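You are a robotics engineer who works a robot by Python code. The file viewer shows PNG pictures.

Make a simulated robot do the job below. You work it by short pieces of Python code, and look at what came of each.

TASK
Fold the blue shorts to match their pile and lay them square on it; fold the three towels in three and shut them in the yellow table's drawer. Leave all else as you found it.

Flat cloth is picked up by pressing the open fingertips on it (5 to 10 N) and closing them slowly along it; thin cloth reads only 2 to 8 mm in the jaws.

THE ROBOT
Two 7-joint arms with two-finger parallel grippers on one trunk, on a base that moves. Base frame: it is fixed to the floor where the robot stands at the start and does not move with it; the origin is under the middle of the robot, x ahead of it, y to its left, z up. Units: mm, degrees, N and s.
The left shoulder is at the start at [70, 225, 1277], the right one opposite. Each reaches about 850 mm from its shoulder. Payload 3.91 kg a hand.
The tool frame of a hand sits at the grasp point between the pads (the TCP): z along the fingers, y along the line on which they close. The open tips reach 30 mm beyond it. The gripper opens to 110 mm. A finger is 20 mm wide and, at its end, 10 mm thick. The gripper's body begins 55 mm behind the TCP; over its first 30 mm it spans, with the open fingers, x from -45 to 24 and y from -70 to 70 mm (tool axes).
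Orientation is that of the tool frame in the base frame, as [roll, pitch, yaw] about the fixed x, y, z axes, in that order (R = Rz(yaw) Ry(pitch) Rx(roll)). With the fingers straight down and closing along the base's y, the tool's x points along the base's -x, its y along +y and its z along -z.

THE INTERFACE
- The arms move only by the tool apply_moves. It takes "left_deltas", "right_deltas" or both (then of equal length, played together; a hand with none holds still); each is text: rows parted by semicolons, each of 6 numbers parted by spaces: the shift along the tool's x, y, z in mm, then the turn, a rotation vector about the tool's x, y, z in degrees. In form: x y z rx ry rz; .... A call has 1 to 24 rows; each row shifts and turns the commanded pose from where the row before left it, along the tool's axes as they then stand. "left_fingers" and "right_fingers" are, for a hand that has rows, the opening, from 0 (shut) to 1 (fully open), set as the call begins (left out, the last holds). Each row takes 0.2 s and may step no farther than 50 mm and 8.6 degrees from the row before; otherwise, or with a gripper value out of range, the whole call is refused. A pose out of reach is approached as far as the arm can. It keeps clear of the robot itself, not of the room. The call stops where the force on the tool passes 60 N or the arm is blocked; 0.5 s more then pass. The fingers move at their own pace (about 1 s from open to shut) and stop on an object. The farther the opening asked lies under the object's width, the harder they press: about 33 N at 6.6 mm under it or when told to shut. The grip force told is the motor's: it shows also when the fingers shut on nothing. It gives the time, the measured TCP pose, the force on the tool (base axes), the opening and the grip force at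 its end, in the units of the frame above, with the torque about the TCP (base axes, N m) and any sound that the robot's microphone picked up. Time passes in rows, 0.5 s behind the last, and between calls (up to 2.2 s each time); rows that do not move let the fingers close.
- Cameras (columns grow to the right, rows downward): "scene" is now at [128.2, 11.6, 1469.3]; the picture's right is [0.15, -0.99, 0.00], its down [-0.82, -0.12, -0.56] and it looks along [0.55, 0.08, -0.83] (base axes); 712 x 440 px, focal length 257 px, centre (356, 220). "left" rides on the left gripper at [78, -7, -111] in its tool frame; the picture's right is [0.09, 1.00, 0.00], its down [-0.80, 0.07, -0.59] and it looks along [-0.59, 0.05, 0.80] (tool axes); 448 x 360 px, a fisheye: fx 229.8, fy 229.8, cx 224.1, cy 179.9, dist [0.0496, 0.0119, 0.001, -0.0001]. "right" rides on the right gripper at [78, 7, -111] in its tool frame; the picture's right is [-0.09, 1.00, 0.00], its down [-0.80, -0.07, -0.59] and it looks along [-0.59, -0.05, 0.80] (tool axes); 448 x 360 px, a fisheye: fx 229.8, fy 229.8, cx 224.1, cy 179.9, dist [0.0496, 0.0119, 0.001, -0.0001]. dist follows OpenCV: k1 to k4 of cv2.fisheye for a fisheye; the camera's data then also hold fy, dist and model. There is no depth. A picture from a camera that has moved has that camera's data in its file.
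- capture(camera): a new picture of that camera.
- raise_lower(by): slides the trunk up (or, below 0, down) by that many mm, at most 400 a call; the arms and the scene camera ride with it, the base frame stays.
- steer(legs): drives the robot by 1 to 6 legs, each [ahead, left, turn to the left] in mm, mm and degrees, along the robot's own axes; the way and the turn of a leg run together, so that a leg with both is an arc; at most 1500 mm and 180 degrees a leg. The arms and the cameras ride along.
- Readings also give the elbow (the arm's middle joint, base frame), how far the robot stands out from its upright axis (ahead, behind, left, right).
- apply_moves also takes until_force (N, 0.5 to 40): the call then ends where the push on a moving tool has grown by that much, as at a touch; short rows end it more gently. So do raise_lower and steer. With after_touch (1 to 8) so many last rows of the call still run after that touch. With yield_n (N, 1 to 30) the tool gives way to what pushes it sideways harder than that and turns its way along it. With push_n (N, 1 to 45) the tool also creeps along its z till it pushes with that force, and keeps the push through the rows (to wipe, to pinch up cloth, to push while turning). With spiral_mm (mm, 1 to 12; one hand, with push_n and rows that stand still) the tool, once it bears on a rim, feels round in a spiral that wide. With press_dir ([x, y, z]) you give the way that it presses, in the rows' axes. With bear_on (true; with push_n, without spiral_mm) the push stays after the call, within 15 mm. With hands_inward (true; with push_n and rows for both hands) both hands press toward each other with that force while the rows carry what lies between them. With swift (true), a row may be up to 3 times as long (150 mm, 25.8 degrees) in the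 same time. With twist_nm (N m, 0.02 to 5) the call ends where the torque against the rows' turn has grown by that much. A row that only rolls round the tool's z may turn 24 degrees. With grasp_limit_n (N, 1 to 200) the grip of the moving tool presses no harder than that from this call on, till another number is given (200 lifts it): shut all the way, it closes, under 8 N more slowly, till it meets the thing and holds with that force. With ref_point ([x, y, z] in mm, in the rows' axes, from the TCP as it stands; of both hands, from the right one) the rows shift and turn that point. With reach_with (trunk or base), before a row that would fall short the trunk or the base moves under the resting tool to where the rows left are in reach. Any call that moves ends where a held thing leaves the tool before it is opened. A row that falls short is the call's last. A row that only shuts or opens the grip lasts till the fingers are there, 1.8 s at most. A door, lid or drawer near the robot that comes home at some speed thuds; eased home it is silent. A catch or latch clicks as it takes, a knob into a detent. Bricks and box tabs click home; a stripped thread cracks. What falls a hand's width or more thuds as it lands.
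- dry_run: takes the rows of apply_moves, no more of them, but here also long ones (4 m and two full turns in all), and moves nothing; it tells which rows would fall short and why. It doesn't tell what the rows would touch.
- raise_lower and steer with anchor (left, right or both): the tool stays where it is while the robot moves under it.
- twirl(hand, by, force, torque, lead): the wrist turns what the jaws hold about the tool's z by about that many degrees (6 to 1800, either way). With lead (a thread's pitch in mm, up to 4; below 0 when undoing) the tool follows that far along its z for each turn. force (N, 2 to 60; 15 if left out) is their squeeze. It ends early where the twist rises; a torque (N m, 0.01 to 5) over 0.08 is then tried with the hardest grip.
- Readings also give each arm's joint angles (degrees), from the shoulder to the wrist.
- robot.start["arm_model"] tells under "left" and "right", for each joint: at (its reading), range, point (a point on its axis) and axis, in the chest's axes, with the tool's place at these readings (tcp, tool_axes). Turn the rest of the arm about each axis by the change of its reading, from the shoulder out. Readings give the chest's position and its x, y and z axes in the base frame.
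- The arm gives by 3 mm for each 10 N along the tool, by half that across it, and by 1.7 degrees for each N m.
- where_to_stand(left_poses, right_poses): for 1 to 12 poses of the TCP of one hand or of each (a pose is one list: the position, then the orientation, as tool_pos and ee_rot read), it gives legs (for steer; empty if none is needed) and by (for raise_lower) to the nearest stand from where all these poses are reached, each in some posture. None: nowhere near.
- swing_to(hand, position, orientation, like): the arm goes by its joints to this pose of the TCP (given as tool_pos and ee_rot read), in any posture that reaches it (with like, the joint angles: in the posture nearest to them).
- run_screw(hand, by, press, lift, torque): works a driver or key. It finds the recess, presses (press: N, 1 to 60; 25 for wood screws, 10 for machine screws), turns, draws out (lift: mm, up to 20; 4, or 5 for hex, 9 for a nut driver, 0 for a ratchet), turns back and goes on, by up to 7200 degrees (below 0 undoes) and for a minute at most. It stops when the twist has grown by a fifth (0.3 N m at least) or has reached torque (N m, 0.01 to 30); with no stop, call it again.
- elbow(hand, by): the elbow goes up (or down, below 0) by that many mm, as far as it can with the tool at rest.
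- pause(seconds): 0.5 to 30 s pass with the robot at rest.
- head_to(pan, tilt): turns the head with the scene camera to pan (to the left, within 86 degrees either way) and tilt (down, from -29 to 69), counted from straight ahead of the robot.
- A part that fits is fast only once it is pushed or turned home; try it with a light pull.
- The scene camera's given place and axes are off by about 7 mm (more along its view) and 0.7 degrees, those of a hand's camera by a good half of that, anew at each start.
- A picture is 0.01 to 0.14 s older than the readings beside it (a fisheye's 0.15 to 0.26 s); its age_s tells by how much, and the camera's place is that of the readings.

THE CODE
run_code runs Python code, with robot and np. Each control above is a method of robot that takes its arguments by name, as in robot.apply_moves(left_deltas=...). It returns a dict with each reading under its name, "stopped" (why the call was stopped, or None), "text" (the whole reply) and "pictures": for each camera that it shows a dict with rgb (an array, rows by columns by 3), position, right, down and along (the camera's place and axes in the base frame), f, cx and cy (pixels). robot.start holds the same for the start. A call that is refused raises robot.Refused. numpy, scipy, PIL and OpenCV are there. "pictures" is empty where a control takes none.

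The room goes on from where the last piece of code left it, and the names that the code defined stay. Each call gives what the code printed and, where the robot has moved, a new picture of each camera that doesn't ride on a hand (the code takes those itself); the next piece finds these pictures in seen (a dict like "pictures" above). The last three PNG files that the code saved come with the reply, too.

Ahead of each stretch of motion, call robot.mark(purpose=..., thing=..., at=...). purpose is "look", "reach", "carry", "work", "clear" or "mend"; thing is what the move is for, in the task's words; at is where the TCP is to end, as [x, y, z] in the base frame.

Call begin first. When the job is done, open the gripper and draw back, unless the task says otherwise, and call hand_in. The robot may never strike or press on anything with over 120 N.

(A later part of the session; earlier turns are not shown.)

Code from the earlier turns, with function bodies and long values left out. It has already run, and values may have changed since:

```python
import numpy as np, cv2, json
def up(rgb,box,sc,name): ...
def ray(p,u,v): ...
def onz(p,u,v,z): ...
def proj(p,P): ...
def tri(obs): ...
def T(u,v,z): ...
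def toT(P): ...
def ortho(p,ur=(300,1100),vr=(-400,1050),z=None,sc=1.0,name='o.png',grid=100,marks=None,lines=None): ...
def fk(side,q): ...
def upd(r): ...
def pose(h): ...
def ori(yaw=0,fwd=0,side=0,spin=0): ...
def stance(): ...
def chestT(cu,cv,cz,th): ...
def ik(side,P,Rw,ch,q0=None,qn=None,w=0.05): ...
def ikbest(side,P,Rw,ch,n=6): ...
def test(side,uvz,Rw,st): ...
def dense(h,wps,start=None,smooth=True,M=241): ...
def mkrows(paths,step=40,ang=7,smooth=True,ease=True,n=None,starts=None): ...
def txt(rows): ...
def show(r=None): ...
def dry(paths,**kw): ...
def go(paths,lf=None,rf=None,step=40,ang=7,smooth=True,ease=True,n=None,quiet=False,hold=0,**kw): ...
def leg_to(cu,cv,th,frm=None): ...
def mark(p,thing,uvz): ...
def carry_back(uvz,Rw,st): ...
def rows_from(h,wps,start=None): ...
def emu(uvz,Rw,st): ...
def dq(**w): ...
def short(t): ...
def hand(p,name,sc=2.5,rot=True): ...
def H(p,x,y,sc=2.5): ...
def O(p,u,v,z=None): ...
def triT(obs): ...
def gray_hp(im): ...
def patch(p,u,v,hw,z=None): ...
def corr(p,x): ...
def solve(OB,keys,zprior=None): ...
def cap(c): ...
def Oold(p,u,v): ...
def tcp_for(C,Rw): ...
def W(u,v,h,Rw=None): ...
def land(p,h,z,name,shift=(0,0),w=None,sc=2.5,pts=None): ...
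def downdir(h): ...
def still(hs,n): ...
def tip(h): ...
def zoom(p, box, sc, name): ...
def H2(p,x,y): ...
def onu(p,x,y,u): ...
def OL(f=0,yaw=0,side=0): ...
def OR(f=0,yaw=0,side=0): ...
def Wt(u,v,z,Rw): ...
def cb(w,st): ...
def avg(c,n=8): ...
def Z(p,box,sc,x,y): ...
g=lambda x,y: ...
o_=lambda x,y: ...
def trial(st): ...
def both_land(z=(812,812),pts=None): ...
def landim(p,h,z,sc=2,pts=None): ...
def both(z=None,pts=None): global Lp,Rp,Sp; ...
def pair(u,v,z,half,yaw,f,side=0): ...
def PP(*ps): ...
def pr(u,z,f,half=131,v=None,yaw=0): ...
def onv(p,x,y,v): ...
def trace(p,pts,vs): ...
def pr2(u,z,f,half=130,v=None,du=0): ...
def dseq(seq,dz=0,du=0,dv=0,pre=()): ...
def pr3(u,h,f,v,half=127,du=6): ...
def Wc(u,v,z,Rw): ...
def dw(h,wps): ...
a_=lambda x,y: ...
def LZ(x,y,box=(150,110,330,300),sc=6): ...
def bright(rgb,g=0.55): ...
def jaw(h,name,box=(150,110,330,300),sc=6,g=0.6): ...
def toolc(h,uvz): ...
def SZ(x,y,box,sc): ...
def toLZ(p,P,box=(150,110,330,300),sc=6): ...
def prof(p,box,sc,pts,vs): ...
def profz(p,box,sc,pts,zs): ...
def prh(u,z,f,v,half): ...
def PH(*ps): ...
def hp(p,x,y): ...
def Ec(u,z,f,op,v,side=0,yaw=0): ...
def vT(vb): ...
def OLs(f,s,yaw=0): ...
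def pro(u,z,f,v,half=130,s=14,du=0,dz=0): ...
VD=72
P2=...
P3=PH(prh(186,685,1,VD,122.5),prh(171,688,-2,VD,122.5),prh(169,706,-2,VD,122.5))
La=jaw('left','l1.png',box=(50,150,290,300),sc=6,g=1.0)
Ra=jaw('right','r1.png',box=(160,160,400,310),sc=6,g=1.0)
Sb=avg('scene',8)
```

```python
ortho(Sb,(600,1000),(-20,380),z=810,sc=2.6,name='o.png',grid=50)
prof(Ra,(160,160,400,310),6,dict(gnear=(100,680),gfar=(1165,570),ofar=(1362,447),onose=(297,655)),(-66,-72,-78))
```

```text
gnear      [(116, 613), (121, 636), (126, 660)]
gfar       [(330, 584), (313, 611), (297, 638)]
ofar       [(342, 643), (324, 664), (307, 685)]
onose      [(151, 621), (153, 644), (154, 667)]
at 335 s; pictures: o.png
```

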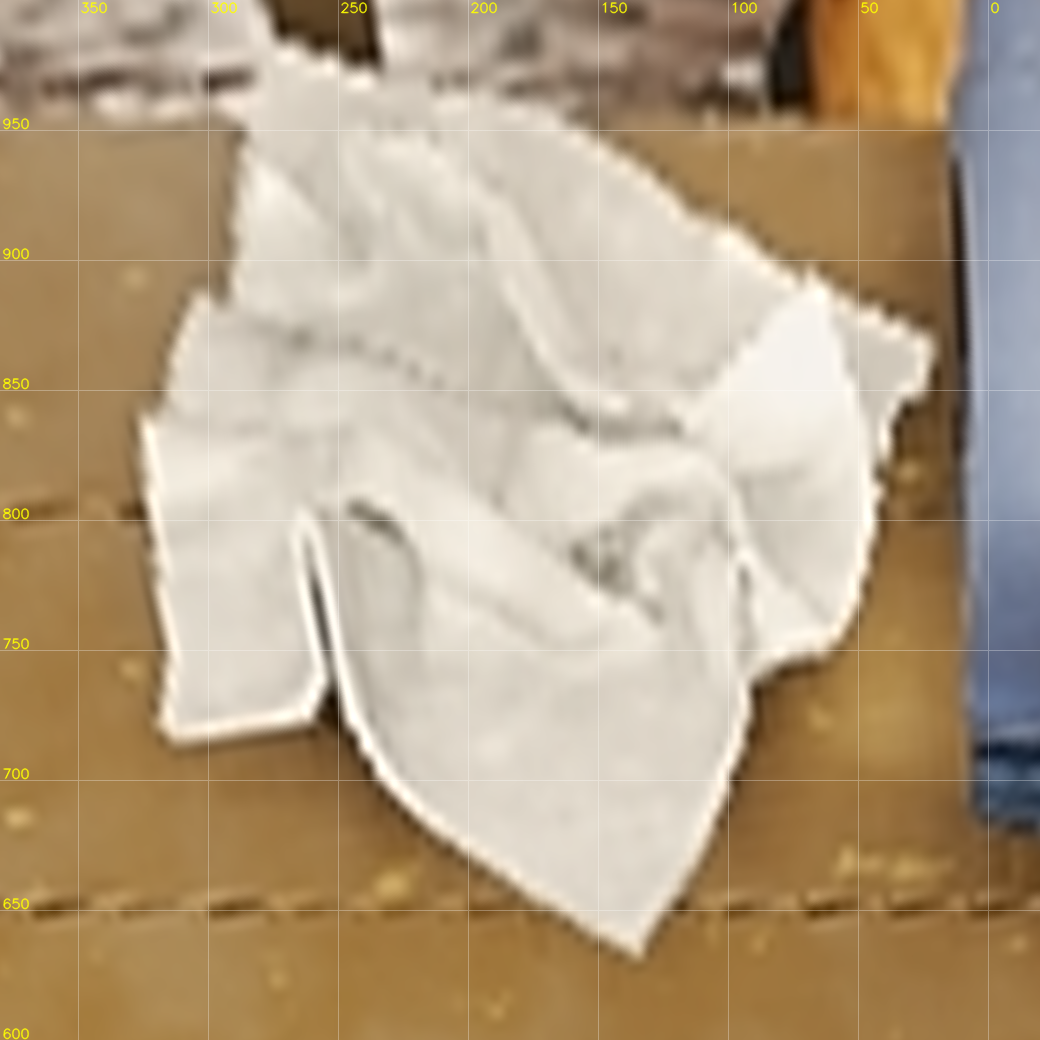

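```python
c,_=stance(); du,dv=65-c[0],215-c[1]
P={'left':[Wt(178,192,790,OL(0)),Wt(300,175,905,OL(4,3)),Wt(715-du,296-dv,965,OL(7,7))],
   'right':[Wt(178,-50,790,OR(0)),Wt(280,-38,905,OR(3,-12)),Wt(648-du,146-dv,965,OR(3,-30))]}
d=dry(P)
if 'every row' in d['text']:
    mark('reach','white towel',(732,296,806))
    r=go(P,lf=40/110,rf=40/110)
    lg=leg_to(65,220,0); print(lg)
    r=robot.steer(legs=[list(map(float,lg))]); upd(r); show(r)
    both()
    Sb=avg('scene',8)
    ortho(Sb,(80,400),(-150,300),z=680,sc=2.0,name='o.png',grid=50)
```

```text
dry 13 every row is in reach
left [512.4 140.2 995.1] z [ 0.12  0.02 -0.99] y [0.99 0.11 0.12] F [ 1.5  0.1 -0.4] w 39.6 g 0.0 q [96, 3, -116, 47, -71, 16, 53] el [ 232.  285. 1315.]
right [448.9  -5.6 995.5] z [ 0.05 -0.02 -1.  ] y [-0.87  0.5  -0.05] F [-0.7 -0.7  0.1] w 39.8 g 0.1 q [100, 9, -115, 66, -72, 15, 87] el [ 227. -193. 1335.]
chest [-131.1   62.2 1289.8] th -0.1 t 339.1
left joints allow a turn about the tool's z of: [250.0, -130.0] | right joints allow a turn about the tool's z of: [90.0, -280.0]
[195.9, 157.9, 0.11]
left [707.4 299.2 995.2] z [ 0.12  0.02 -0.99] y [0.99 0.12 0.12] F [1.4 0.5 0. ] w 39.6 g 0.1 q [96, 3, -116, 47, -71, 16, 53] el [ 427.  443. 1316.]
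right [644.2 153.  995.2] z [ 0.05 -0.02 -1.  ] y [-0.87  0.49 -0.05] F [-0.2 -0.1  0.2] w 39.8 g 0.0 q [100, 9, -115, 66, -72, 15, 87] el [ 423.  -36. 1335.]
chest [  64.5  219.8 1289.8] th -0.0 t 341.8
at 342 s; pictures: scene, h.png, o.png
```

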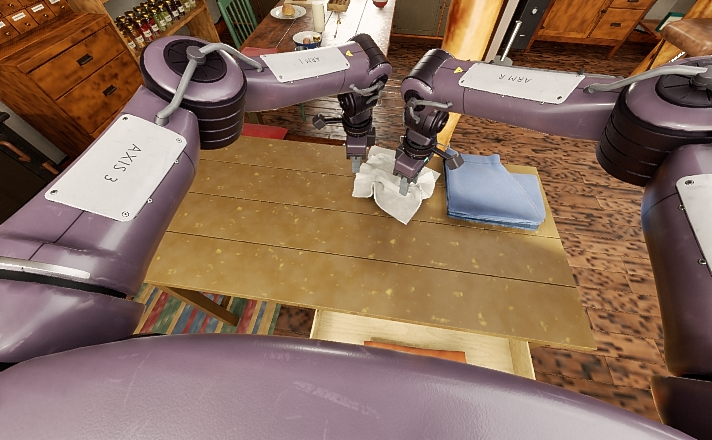

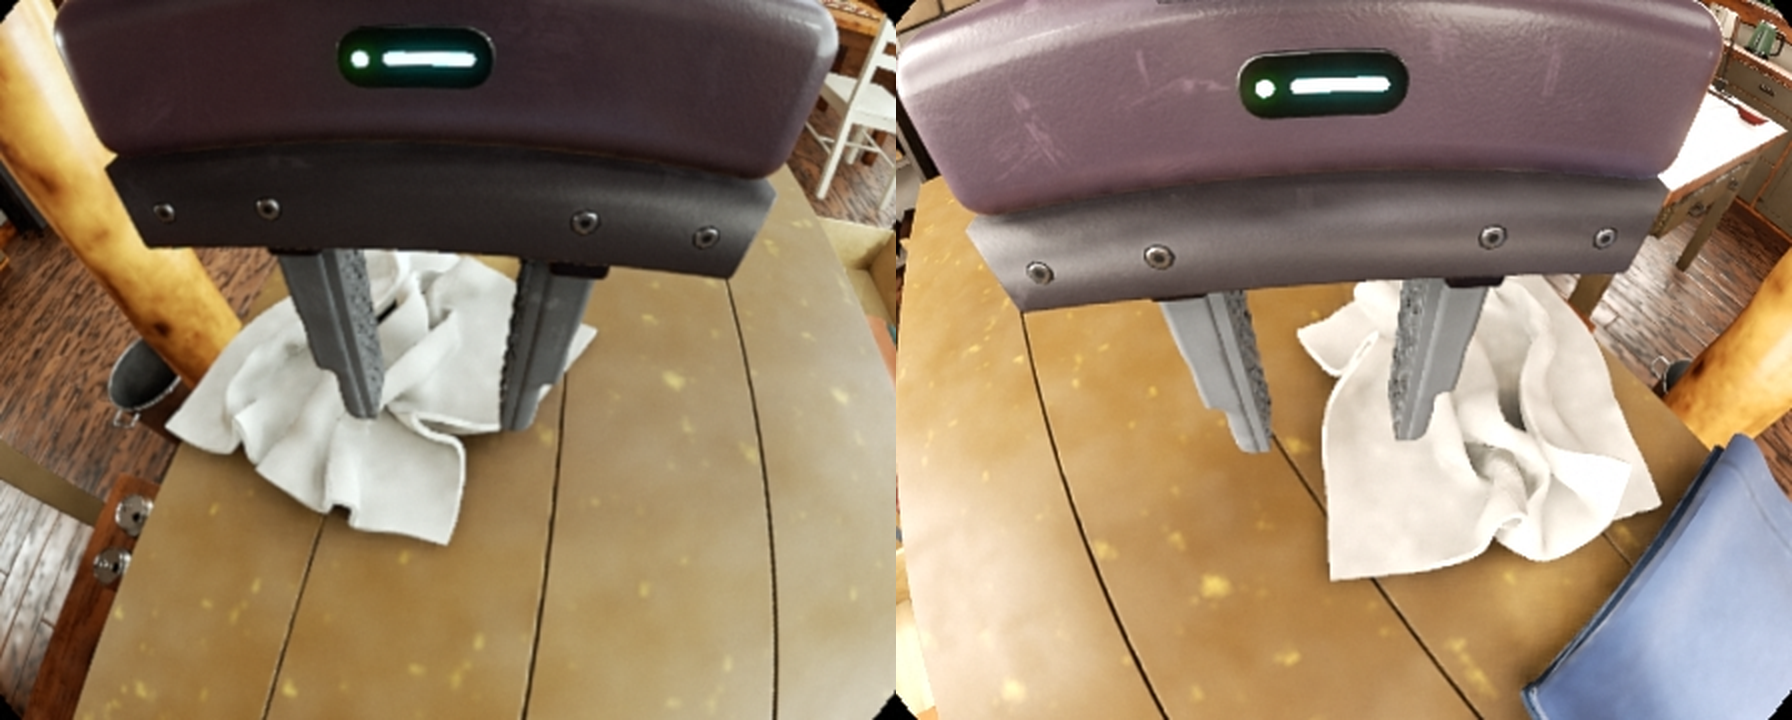

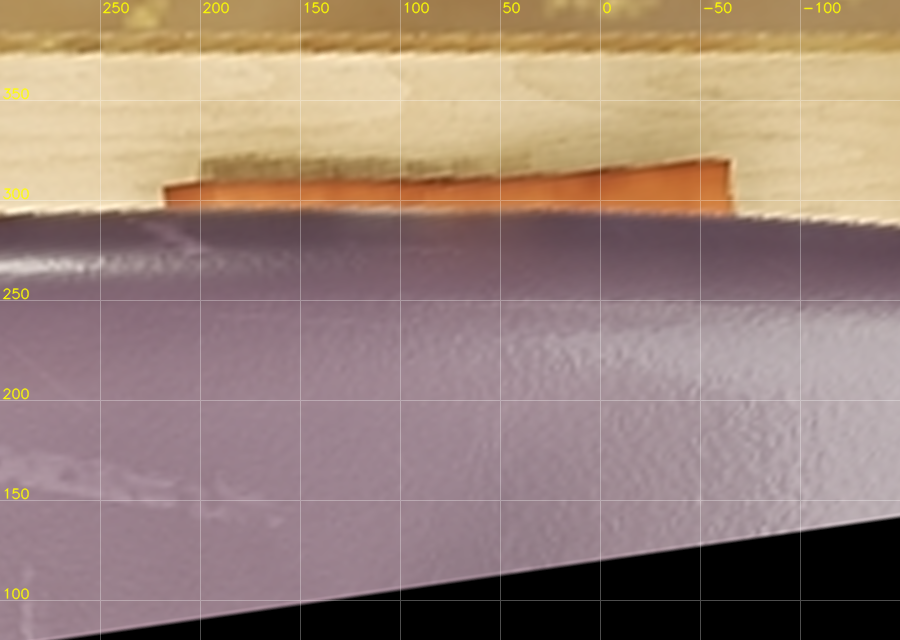

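```python
for nm,o in dict(Lc=H2(Lp,447,544),Le1=H2(Lp,460,490),Le2=H2(Lp,465,450),Ls1=H2(Lp,400,535),Ls2=H2(Lp,350,525),Rc=H2(Rp,1331-896,579),Re1=H2(Rp,1327-896,500),Re2=H2(Rp,1323-896,430),Rs1=H2(Rp,1400-896,573),Rs2=H2(Rp,1470-896,557)).items():
    print(nm,np.round(toT(np.array(onz(*o,809)))))
up(Sb['rgb'],(340,160,450,235),10,'s.png')
for dz in (70,90,110):
    P={'left':[Wt(728,296,830+dz,OL(4,7)),Wt(733,296,803+dz,OL(3,7))],'right':[Wt(651,146,830+dz,OR(3,-30)),Wt(653,146,803+dz,OR(3,-30))]}
    print(dz); d=dry(P)
```

```text
Lc [727. 313. 809.]
Le1 [725. 274. 809.]
Le2 [728. 244. 809.]
Ls1 [759. 312. 809.]
Ls2 [795. 312. 809.]
Rc [633. 133. 809.]
Re1 [661. 180. 809.]
Re2 [689. 227. 809.]
Rs1 [672. 111. 809.]
Rs2 [716.  91. 809.]
70
dry 4 left hand would fall short: row 3, 4 (row 3: joint 3 at its end (1 is at the shoulder); short by 3.0 mm and 0.0 degrees; another posture of the arm reaches the last pose; with reach_with the robot looks for a place from which the rows are in reach)
90
dry 3 left hand would fall short: row 3 (row 3: joint 3 at its end (1 is at the shoulder); short by 10.0 mm and 1.0 degrees; another posture of the arm reaches the last pose; with reach_with the robot looks for a place from which the rows are in reach)
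110
dry 3 every row is in reach
at 342 s; pictures: scene, s.png
```

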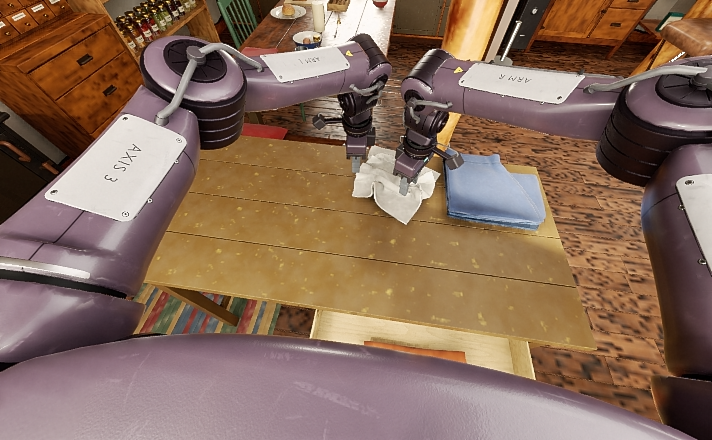

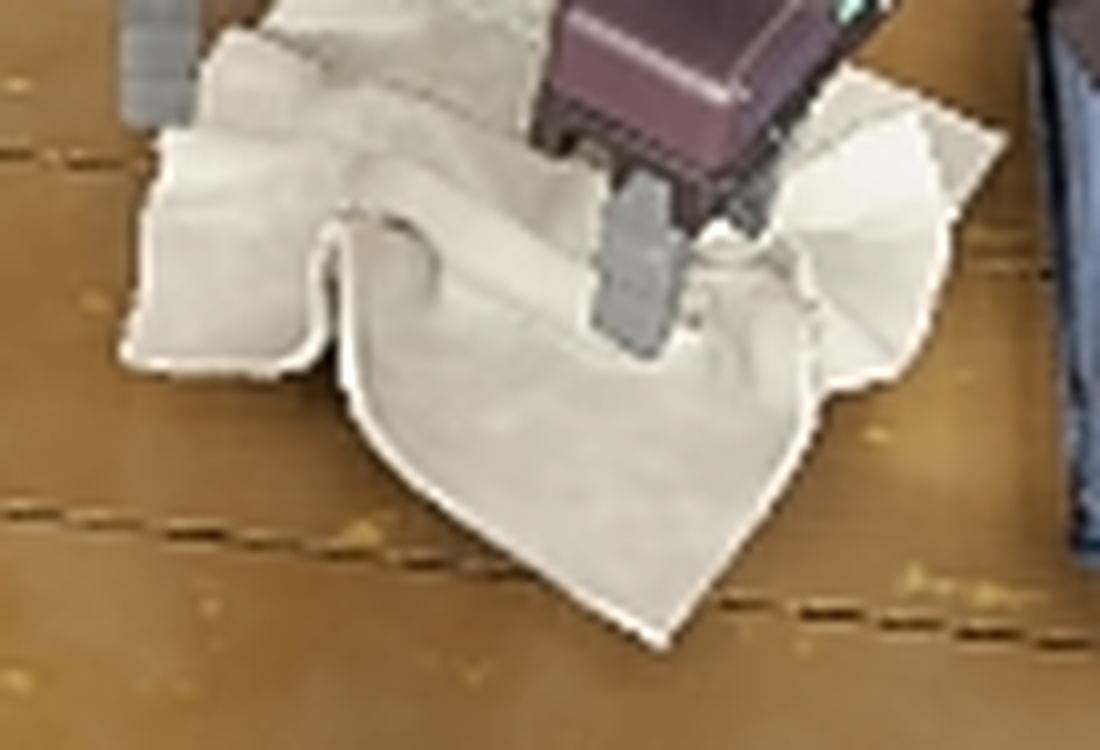

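```python
r=robot.raise_lower(by=-118); upd(r); show(r)
La=jaw('left','l1.png',box=(90,130,330,330),sc=4,g=1.4)
Ra=jaw('right','r1.png',box=(110,130,350,330),sc=4,g=1.4)
```

```text
left [706.9 298.7 878.5] z [ 0.12  0.02 -0.99] y [0.99 0.12 0.12] F [0.1 0.5 0.4] w 39.6 g 0.0 q [97, 3, -116, 47, -71, 16, 53] el [ 427.  442. 1198.]
right [643.4 152.3 878.3] z [ 0.05 -0.02 -1.  ] y [-0.87  0.49 -0.05] F [ 0.2 -0.   0.1] w 39.8 g 0.0 q [100, 9, -115, 66, -72, 15, 87] el [ 422.  -36. 1216.]
chest [  63.   219.6 1170.7] th -0.0 t 343.7
at 344 s; pictures: scene, l1.png, r1.png
```

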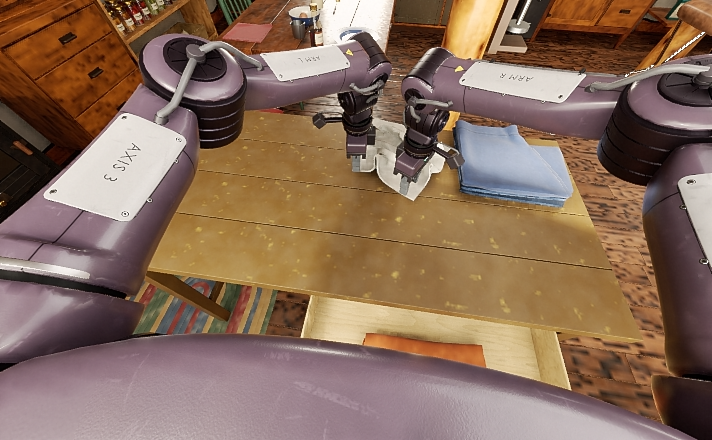

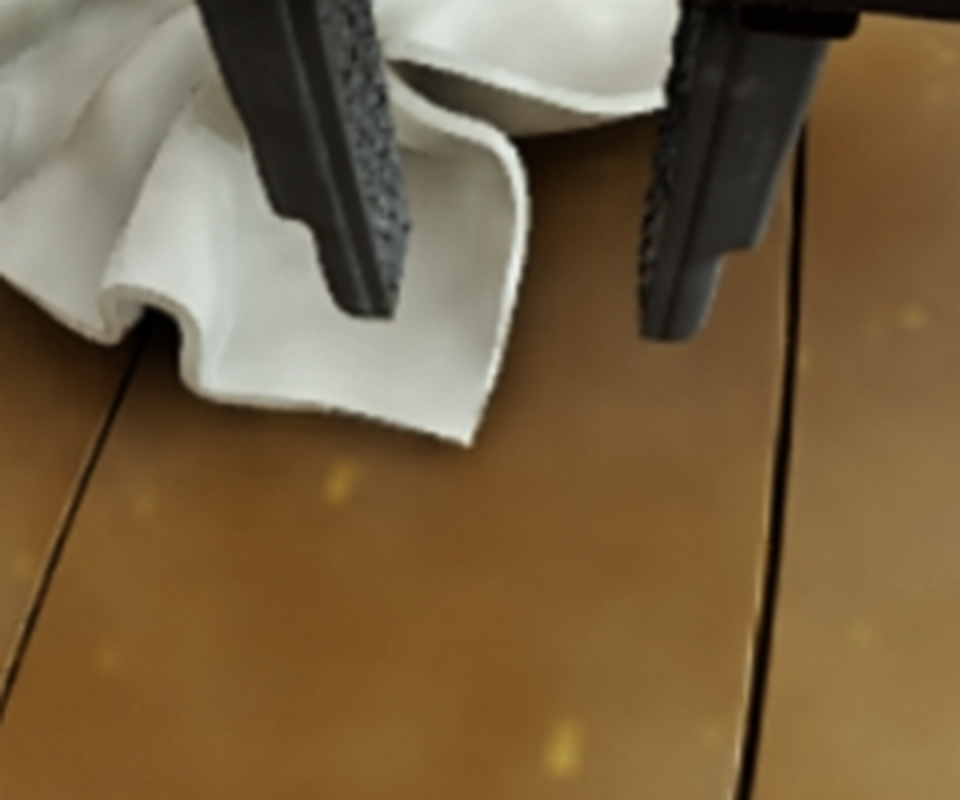

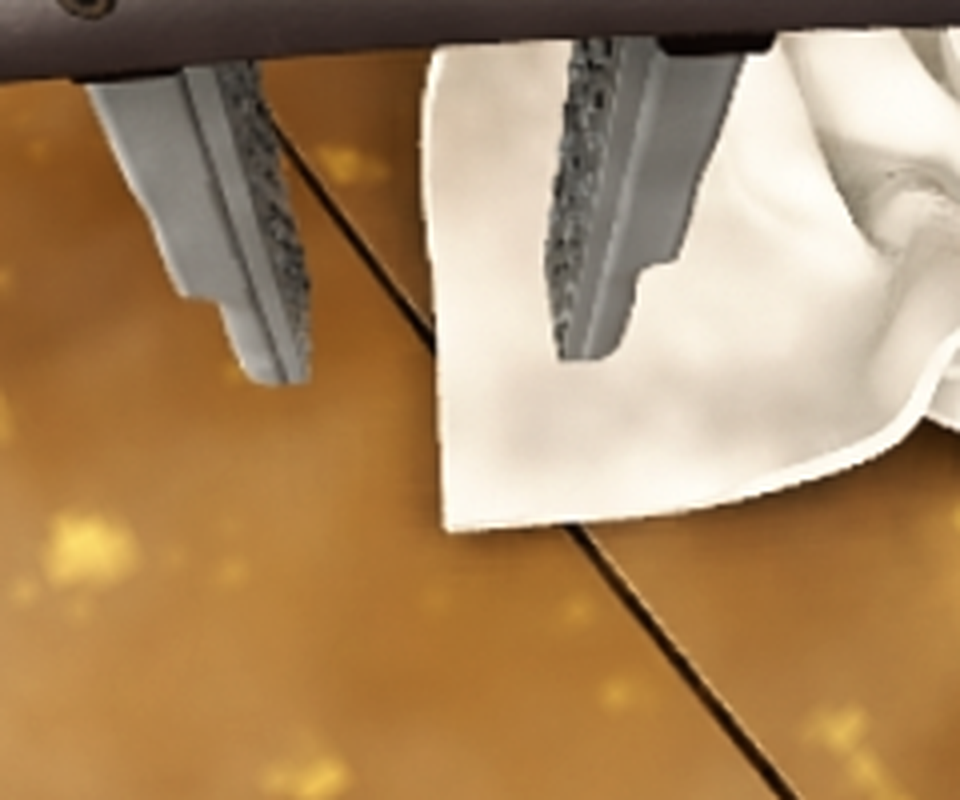

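```python
profz(La,(90,130,330,330),4,dict(c=(470,445),e1=(505,330),e2=(528,200),s1=(330,410),s2=(200,398)),(808,812))
profz(Ra,(110,130,350,330),4,dict(c=(446,532),e1=(437,380),e2=(422,150),s1=(650,516)),(808,812))
```

```text
c          [(725, 314), (724, 315)]
e1         [(724, 286), (723, 288)]
e2         [(726, 249), (725, 252)]
s1         [(759, 312), (757, 313)]
s2         [(792, 315), (789, 316)]
c          [(633, 133), (632, 132)]
e1         [(651, 162), (649, 161)]
e2         [(684, 219), (682, 216)]
s1         [(670, 111), (668, 111)]
at 344 s; pictures: none, as the robot has not moved
```

```python
for f in (2.5,3.5):
    P={'left':[Wt(733,295,830,OL(f+1,2)),Wt(738,294,804,OL(f,0))],'right':[Wt(654,143,828,OR(2.5,-32)),Wt(655,142,804,OR(2.5,-32))]}
    d=dry(P,n=3)
    if 'every row' in d['text']:
        r=go(P,n=3,quiet=True)
        r=robot.apply_moves(**still(['left','right'],5),push_n=6); upd(r); show(r)
        La=jaw('left','l1.png',box=(110,150,320,290),sc=4,g=1.2)
        Ra=jaw('right','r1.png',box=(130,150,340,290),sc=4,g=1.6)
        break
```

```text
dry 3 left hand would fall short: row 2, 3 (row 2: joint 3 at its end (1 is at the shoulder); short by 3.0 mm and 0.0 degrees; another posture of the arm reaches the last pose; with reach_with the robot looks for a place from which the rows are in reach)
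dry 3 left hand would fall short: row 3 (row 3: joint 3 at its end (1 is at the shoulder); short by 9.0 mm and 1.0 degrees; another posture of the arm reaches the last pose; with reach_with the robot looks for a place from which the rows are in reach)
at 344 s; pictures: scene
```

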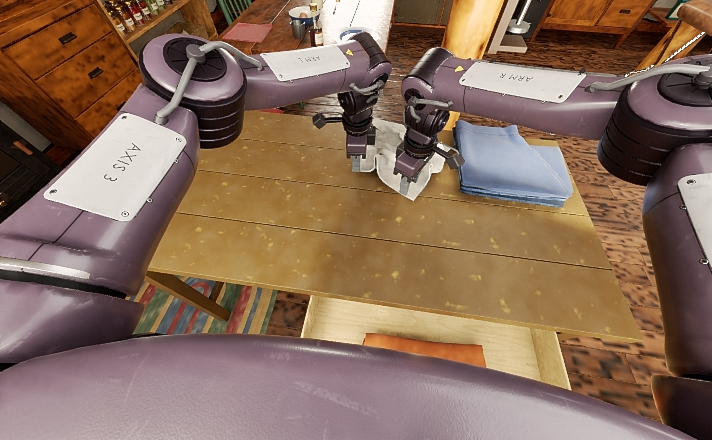

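```python
for dz in (25,32,40):
  for f,sd in ((2.5,0),(4,0),(3,-5)):
    P={'left':[Wt(737,294,804+dz,OL(f,0,sd)),Wt(737,294,800+dz,OL(f,0,sd))],'right':[Wt(655,142,804+dz,OR(2.5,-32)),Wt(655,142,800+dz,OR(2.5,-32))]}
    print(dz,f,sd,end=' '); d=dry(P,n=3)
```

```text
25 2.5 0 dry 3 left hand would fall short: row 3 (row 3: joint 3 at its end (1 is at the shoulder); short by 10.0 mm and 2.0 degrees; another posture of the arm reaches the last pose; with reach_with the robot looks for a place from which the rows are in reach)
25 4 0 dry 3 every row is in reach
25 3 -5 dry 3 every row is in reach
32 2.5 0 dry 3 left hand would fall short: row 3 (row 3: joint 3 at its end (1 is at the shoulder); short by 8.0 mm and 2.0 degrees; another posture of the arm reaches the last pose; with reach_with the robot looks for a place from which the rows are in reach)
32 4 0 dry 3 every row is in reach
32 3 -5 dry 3 every row is in reach
40 2.5 0 dry 3 left hand would fall short: row 3 (row 3: joint 3 at its end (1 is at the shoulder); short by 5.0 mm and 1.0 degrees; another posture of the arm reaches the last pose; with reach_with the robot looks for a place from which the rows are in reach)
40 4 0 dry 3 every row is in reach
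40 3 -5 dry 3 every row is in reach
at 344 s; pictures: scene
```

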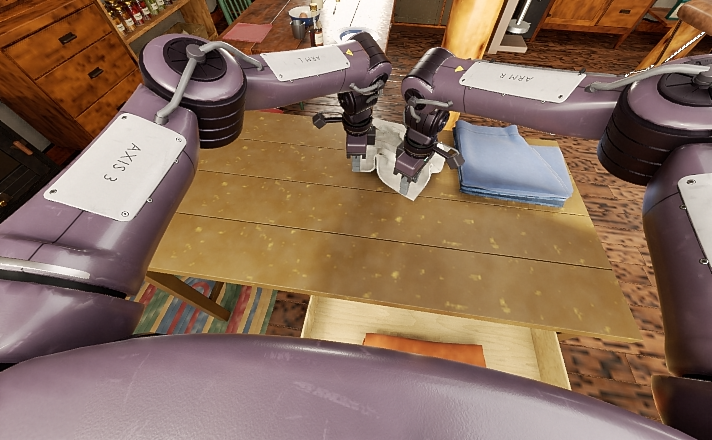

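```python
for f,sd in ((3,-3),(3.5,-4),(4,-4),(4.5,-5),(5,-5)):
    P={'left':[Wt(731,295,830,OL(f+1.5,2,sd)),Wt(736.5,294,804,OL(f,0,sd))],'right':[Wt(654,143,828,OR(2.5,-32)),Wt(655,142,804,OR(2.5,-32))]}
    Pt={'left':P['left']+[Wt(737.5,294,800,OL(f,0,sd))]}
    print(f,sd,end=' '); d=dry(Pt,n=4)
    if 'every row' in d['text']:
        r=go(P,lf=36/110,n=3,quiet=True)
        r=robot.apply_moves(**still(['left','right'],5),push_n=6); upd(r); show(r)
        La=jaw('left','l1.png',box=(110,150,320,290),sc=4,g=1.2)
        Ra=jaw('right','r1.png',box=(130,150,340,290),sc=4,g=1.6)
        break
```

```text
3 -3 dry 4 every row is in reach
left [736.1 295.5 832.1] z [ 0.06 -0.05 -1.  ] y [1.   0.   0.06] F [1.5 0.4 8.2] w 35.4 g 0.0 q [87, -12, -144, 18, -57, 48, 48] el [ 416.  370. 1141.]
right [654.4 143.  832. ] z [ 0.04 -0.02 -1.  ] y [-0.85  0.53 -0.05] F [-0.1  1.2  5.5] w 39.8 g 0.0 q [95, 7, -118, 59, -68, 15, 86] el [ 427.  -24. 1188.]
chest [  61.5  219.2 1172.3] th -0.0 t 346.8
left joints allow a turn about the tool's z of: [230.0, -120.0] | right joints allow a turn about the tool's z of: [100.0, -280.0]
at 347 s; pictures: scene, l1.png, r1.png
```

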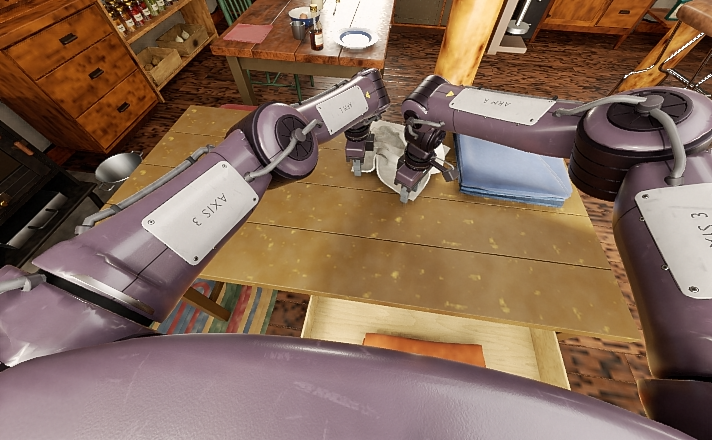

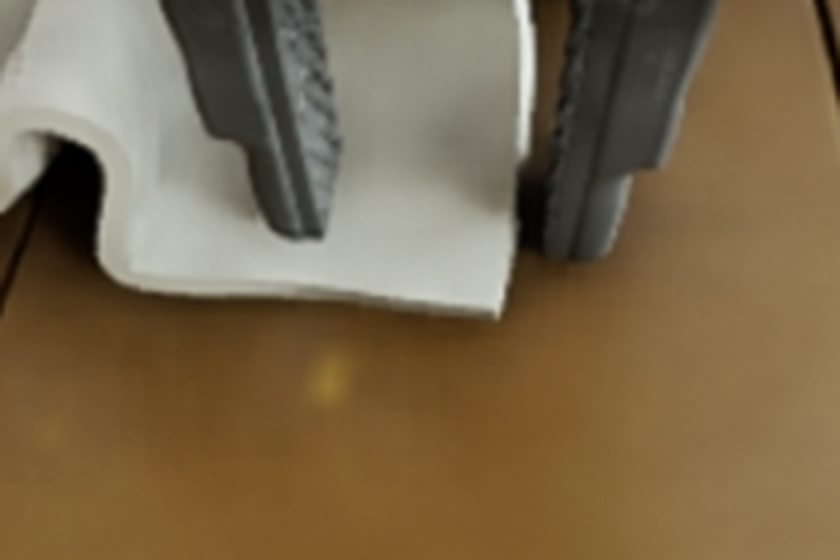

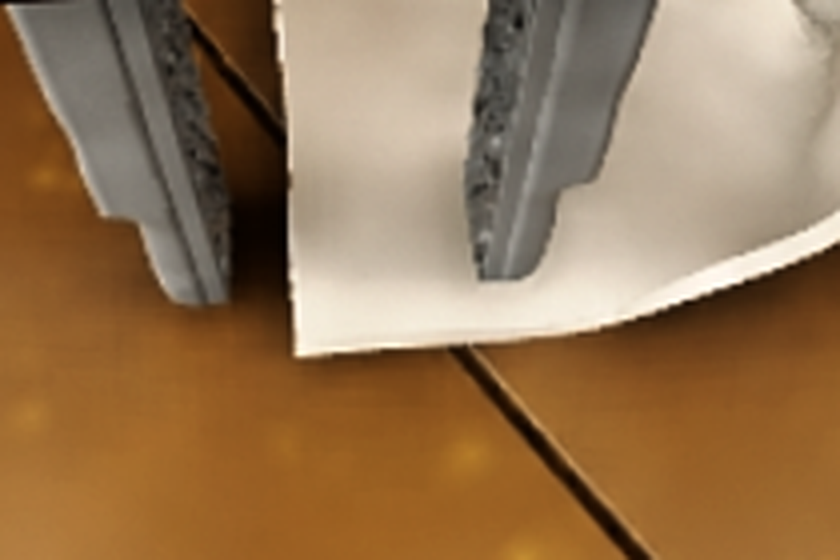

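```python
r=robot.apply_moves(**still(['left','right'],3),left_fingers=0,right_fingers=0,push_n=6,grasp_limit_n=20); upd(r); show(r)
La=jaw('left','l1.png',box=(110,130,320,290),sc=4,g=1.2)
Ra=jaw('right','r1.png',box=(130,130,340,290),sc=4,g=1.6)
```

```text
left [736.1 296.5 833.9] z [ 0.05 -0.05 -1.  ] y [1.   0.01 0.05] F [0.9 1.4 5.5] w 5.5 g 18.1 q [87, -12, -144, 18, -57, 48, 48] el [ 416.  370. 1142.]
right [655.2 143.1 833.5] z [ 0.04 -0.02 -1.  ] y [-0.85  0.53 -0.05] F [0.7 0.1 6.7] w 3.7 g 20.5 q [95, 7, -117, 59, -69, 15, 86] el [ 427.  -24. 1188.]
chest [  61.8  219.4 1172.2] th -0.0 t 349.9
left joints allow a turn about the tool's z of: [230.0, -120.0] | right joints allow a turn about the tool's z of: [100.0, -280.0]
at 350 s; pictures: scene, l1.png, r1.png
```

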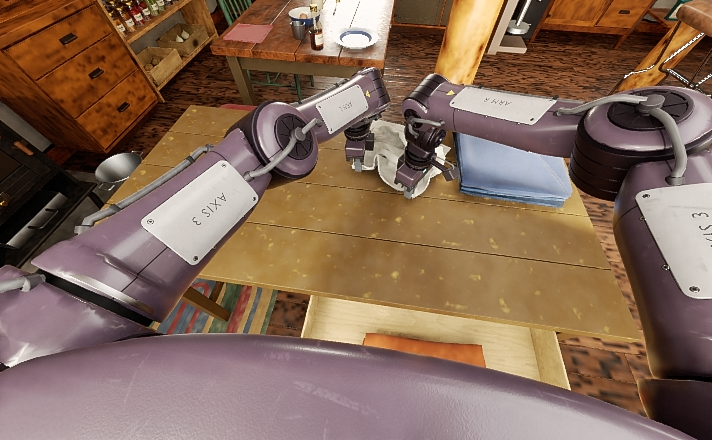

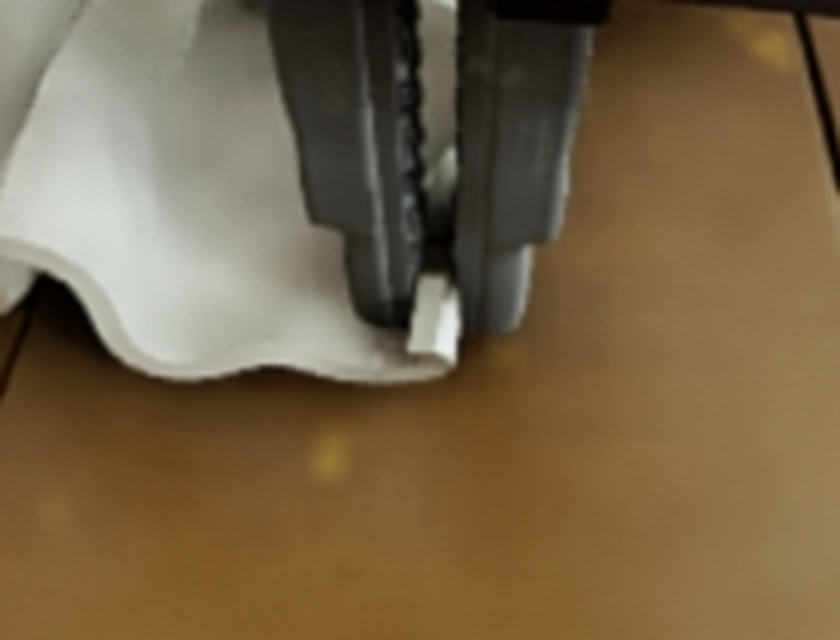

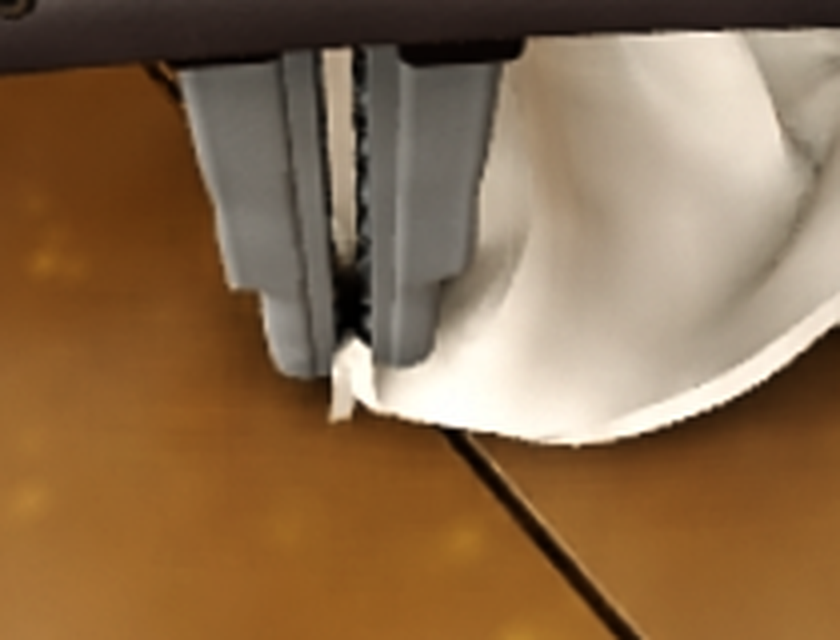

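```python
P={'left':[Wt(733,305,870,OL(16,0,-2)),Wt(738,335,980,OL(40)),Wt(750,347,1077,OL(58))],
   'right':[Wt(666,136,870,OR(15,-22)),Wt(712,107,980,OR(40,-7)),Wt(750,94,1077,OR(58))]}
d=dry(P)
if 'every row' in d['text']:
    mark('carry','white towel',(750,220,1345))
    r=go(P,step=34)
    r=robot.raise_lower(by=268); upd(r); show(r)
    both()
    up(Sp['rgb'],(240,50,520,290),4,'s.png')
```

```text
dry 11 every row is in reach
left [ 722.   346.3 1089.9] z [ 0.85 -0.   -0.53] y [ 0.53 -0.    0.85] F [ 1.3  1.  -1.6] w 2.8 g 19.6 q [120, 34, -114, 100, -53, -29, 61] el [ 355.  597. 1295.]
right [ 724.6   93.4 1089.8] z [ 0.85  0.   -0.53] y [-0.53  0.   -0.85] F [-0.3  0.4 -3.2] w 3.5 g 20.2 q [125, 31, -121, 100, -50, -26, 65] el [ 350. -144. 1318.]
chest [  62.5  219.7 1172.1] th -0.0 t 352.9
left joints allow a turn about the tool's z of: [250.0, -320.0] | right joints allow a turn about the tool's z of: [320.0, -250.0]
left [ 722.9  347.1 1356.8] z [ 0.85 -0.   -0.53] y [ 0.53 -0.    0.85] F [ 1.9  0.  -0.2] w 2.8 g 19.4 q [120, 34, -114, 100, -53, -29, 61] el [ 355.  598. 1564.]
right [ 725.5   93.4 1356.8] z [ 0.85  0.   -0.53] y [-0.53  0.   -0.85] F [-0.4  0.4 -2.8] w 3.5 g 20.1 q [126, 31, -122, 100, -49, -26, 65] el [ 350. -144. 1586.]
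chest [  64.1  219.7 1439.9] th -0.0 t 356.8
at 357 s; pictures: scene, h.png, s.png
```

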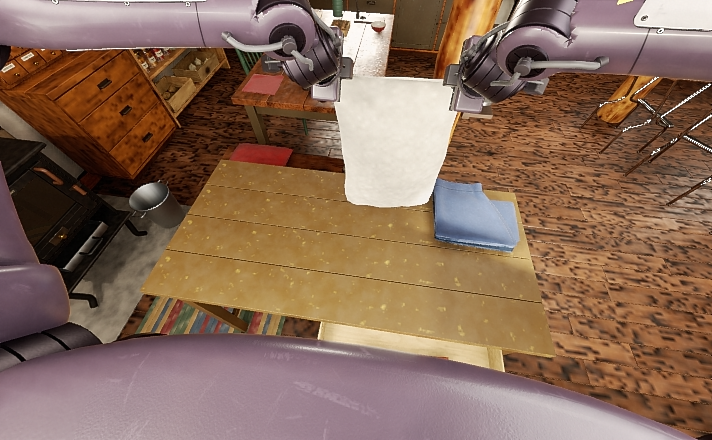

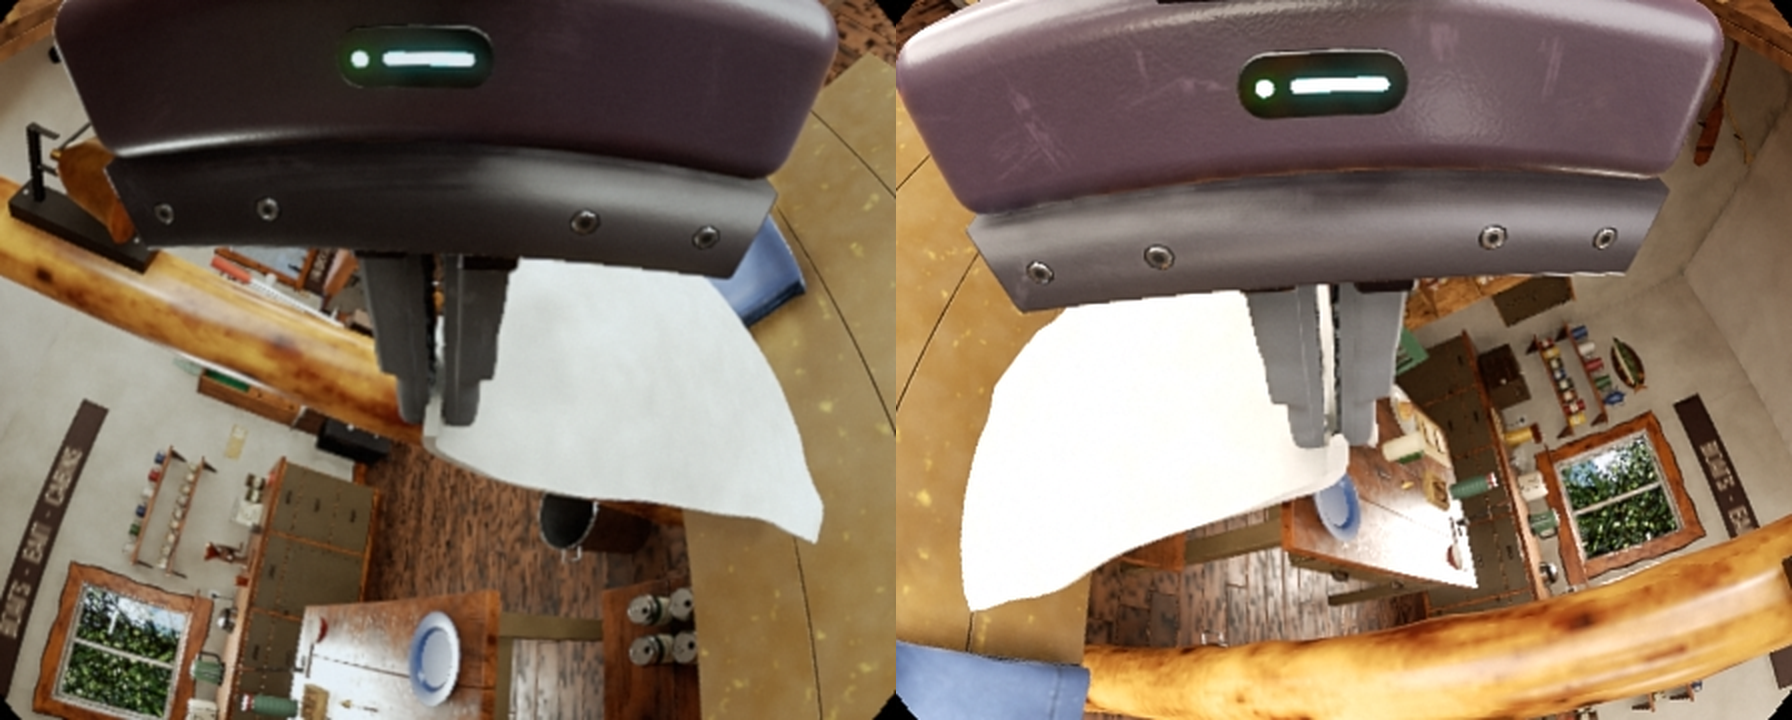

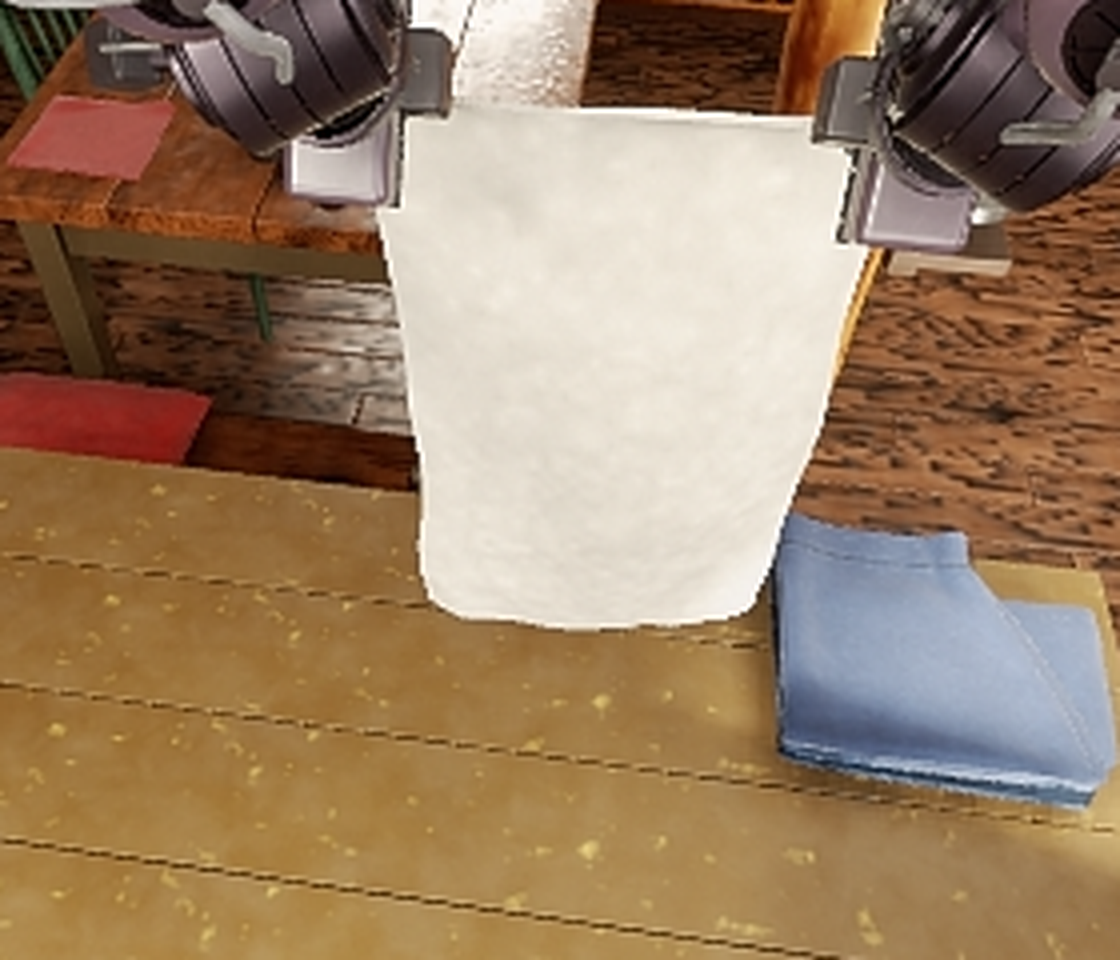

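```python
VC=222
seq=[(742,1285,58),(720,1248,57),(638,1200,52),(520,1140,45),(400,1002,32),(340,932,18)]
P=PH(*[prh(u,z,f,VC,126.5) for u,z,f in seq])
P2_=PH(*[prh(u,z,f,VC,126.5) for u,z,f in [(400,938,5),(470,890,-7),(512,828,-15),(545,832,-10),(575,865,-3)]])
d=dry({k:P[k]+P2_[k] for k in P},step=50,ang=10)
if 'every row' in d['text']:
    mark('work','white towel',(340,VC,932))
    r=go(P)
    Sb=avg('scene',8)
    ortho(Sb,(340,840),(-30,470),z=809,sc=2.0,name='o.png',grid=50)
    both()
```

```text
dry 24 every row is in reach
left [334.1 346.9 961.3] z [ 0.31 -0.   -0.95] y [0.95 0.   0.31] F [-0.6  2.2 -0.8] w 2.8 g 19.2 q [72, 34, -129, 123, -48, -56, 78] el [ 368.  599. 1349.]
right [330.6  95.1 961.6] z [ 0.31 -0.   -0.95] y [-0.95  0.   -0.31] F [-0.7  1.  -0.5] w 3.5 g 19.8 q [71, 34, -127, 123, -51, -56, 79] el [ 367. -158. 1344.]
chest [  61.7  219.7 1440.3] th -0.0 t 363.5
left joints allow a turn about the tool's z of: [270.0, -290.0] | right joints allow a turn about the tool's z of: [290.0, -270.0]
at 364 s; pictures: scene, o.png, h.png
```

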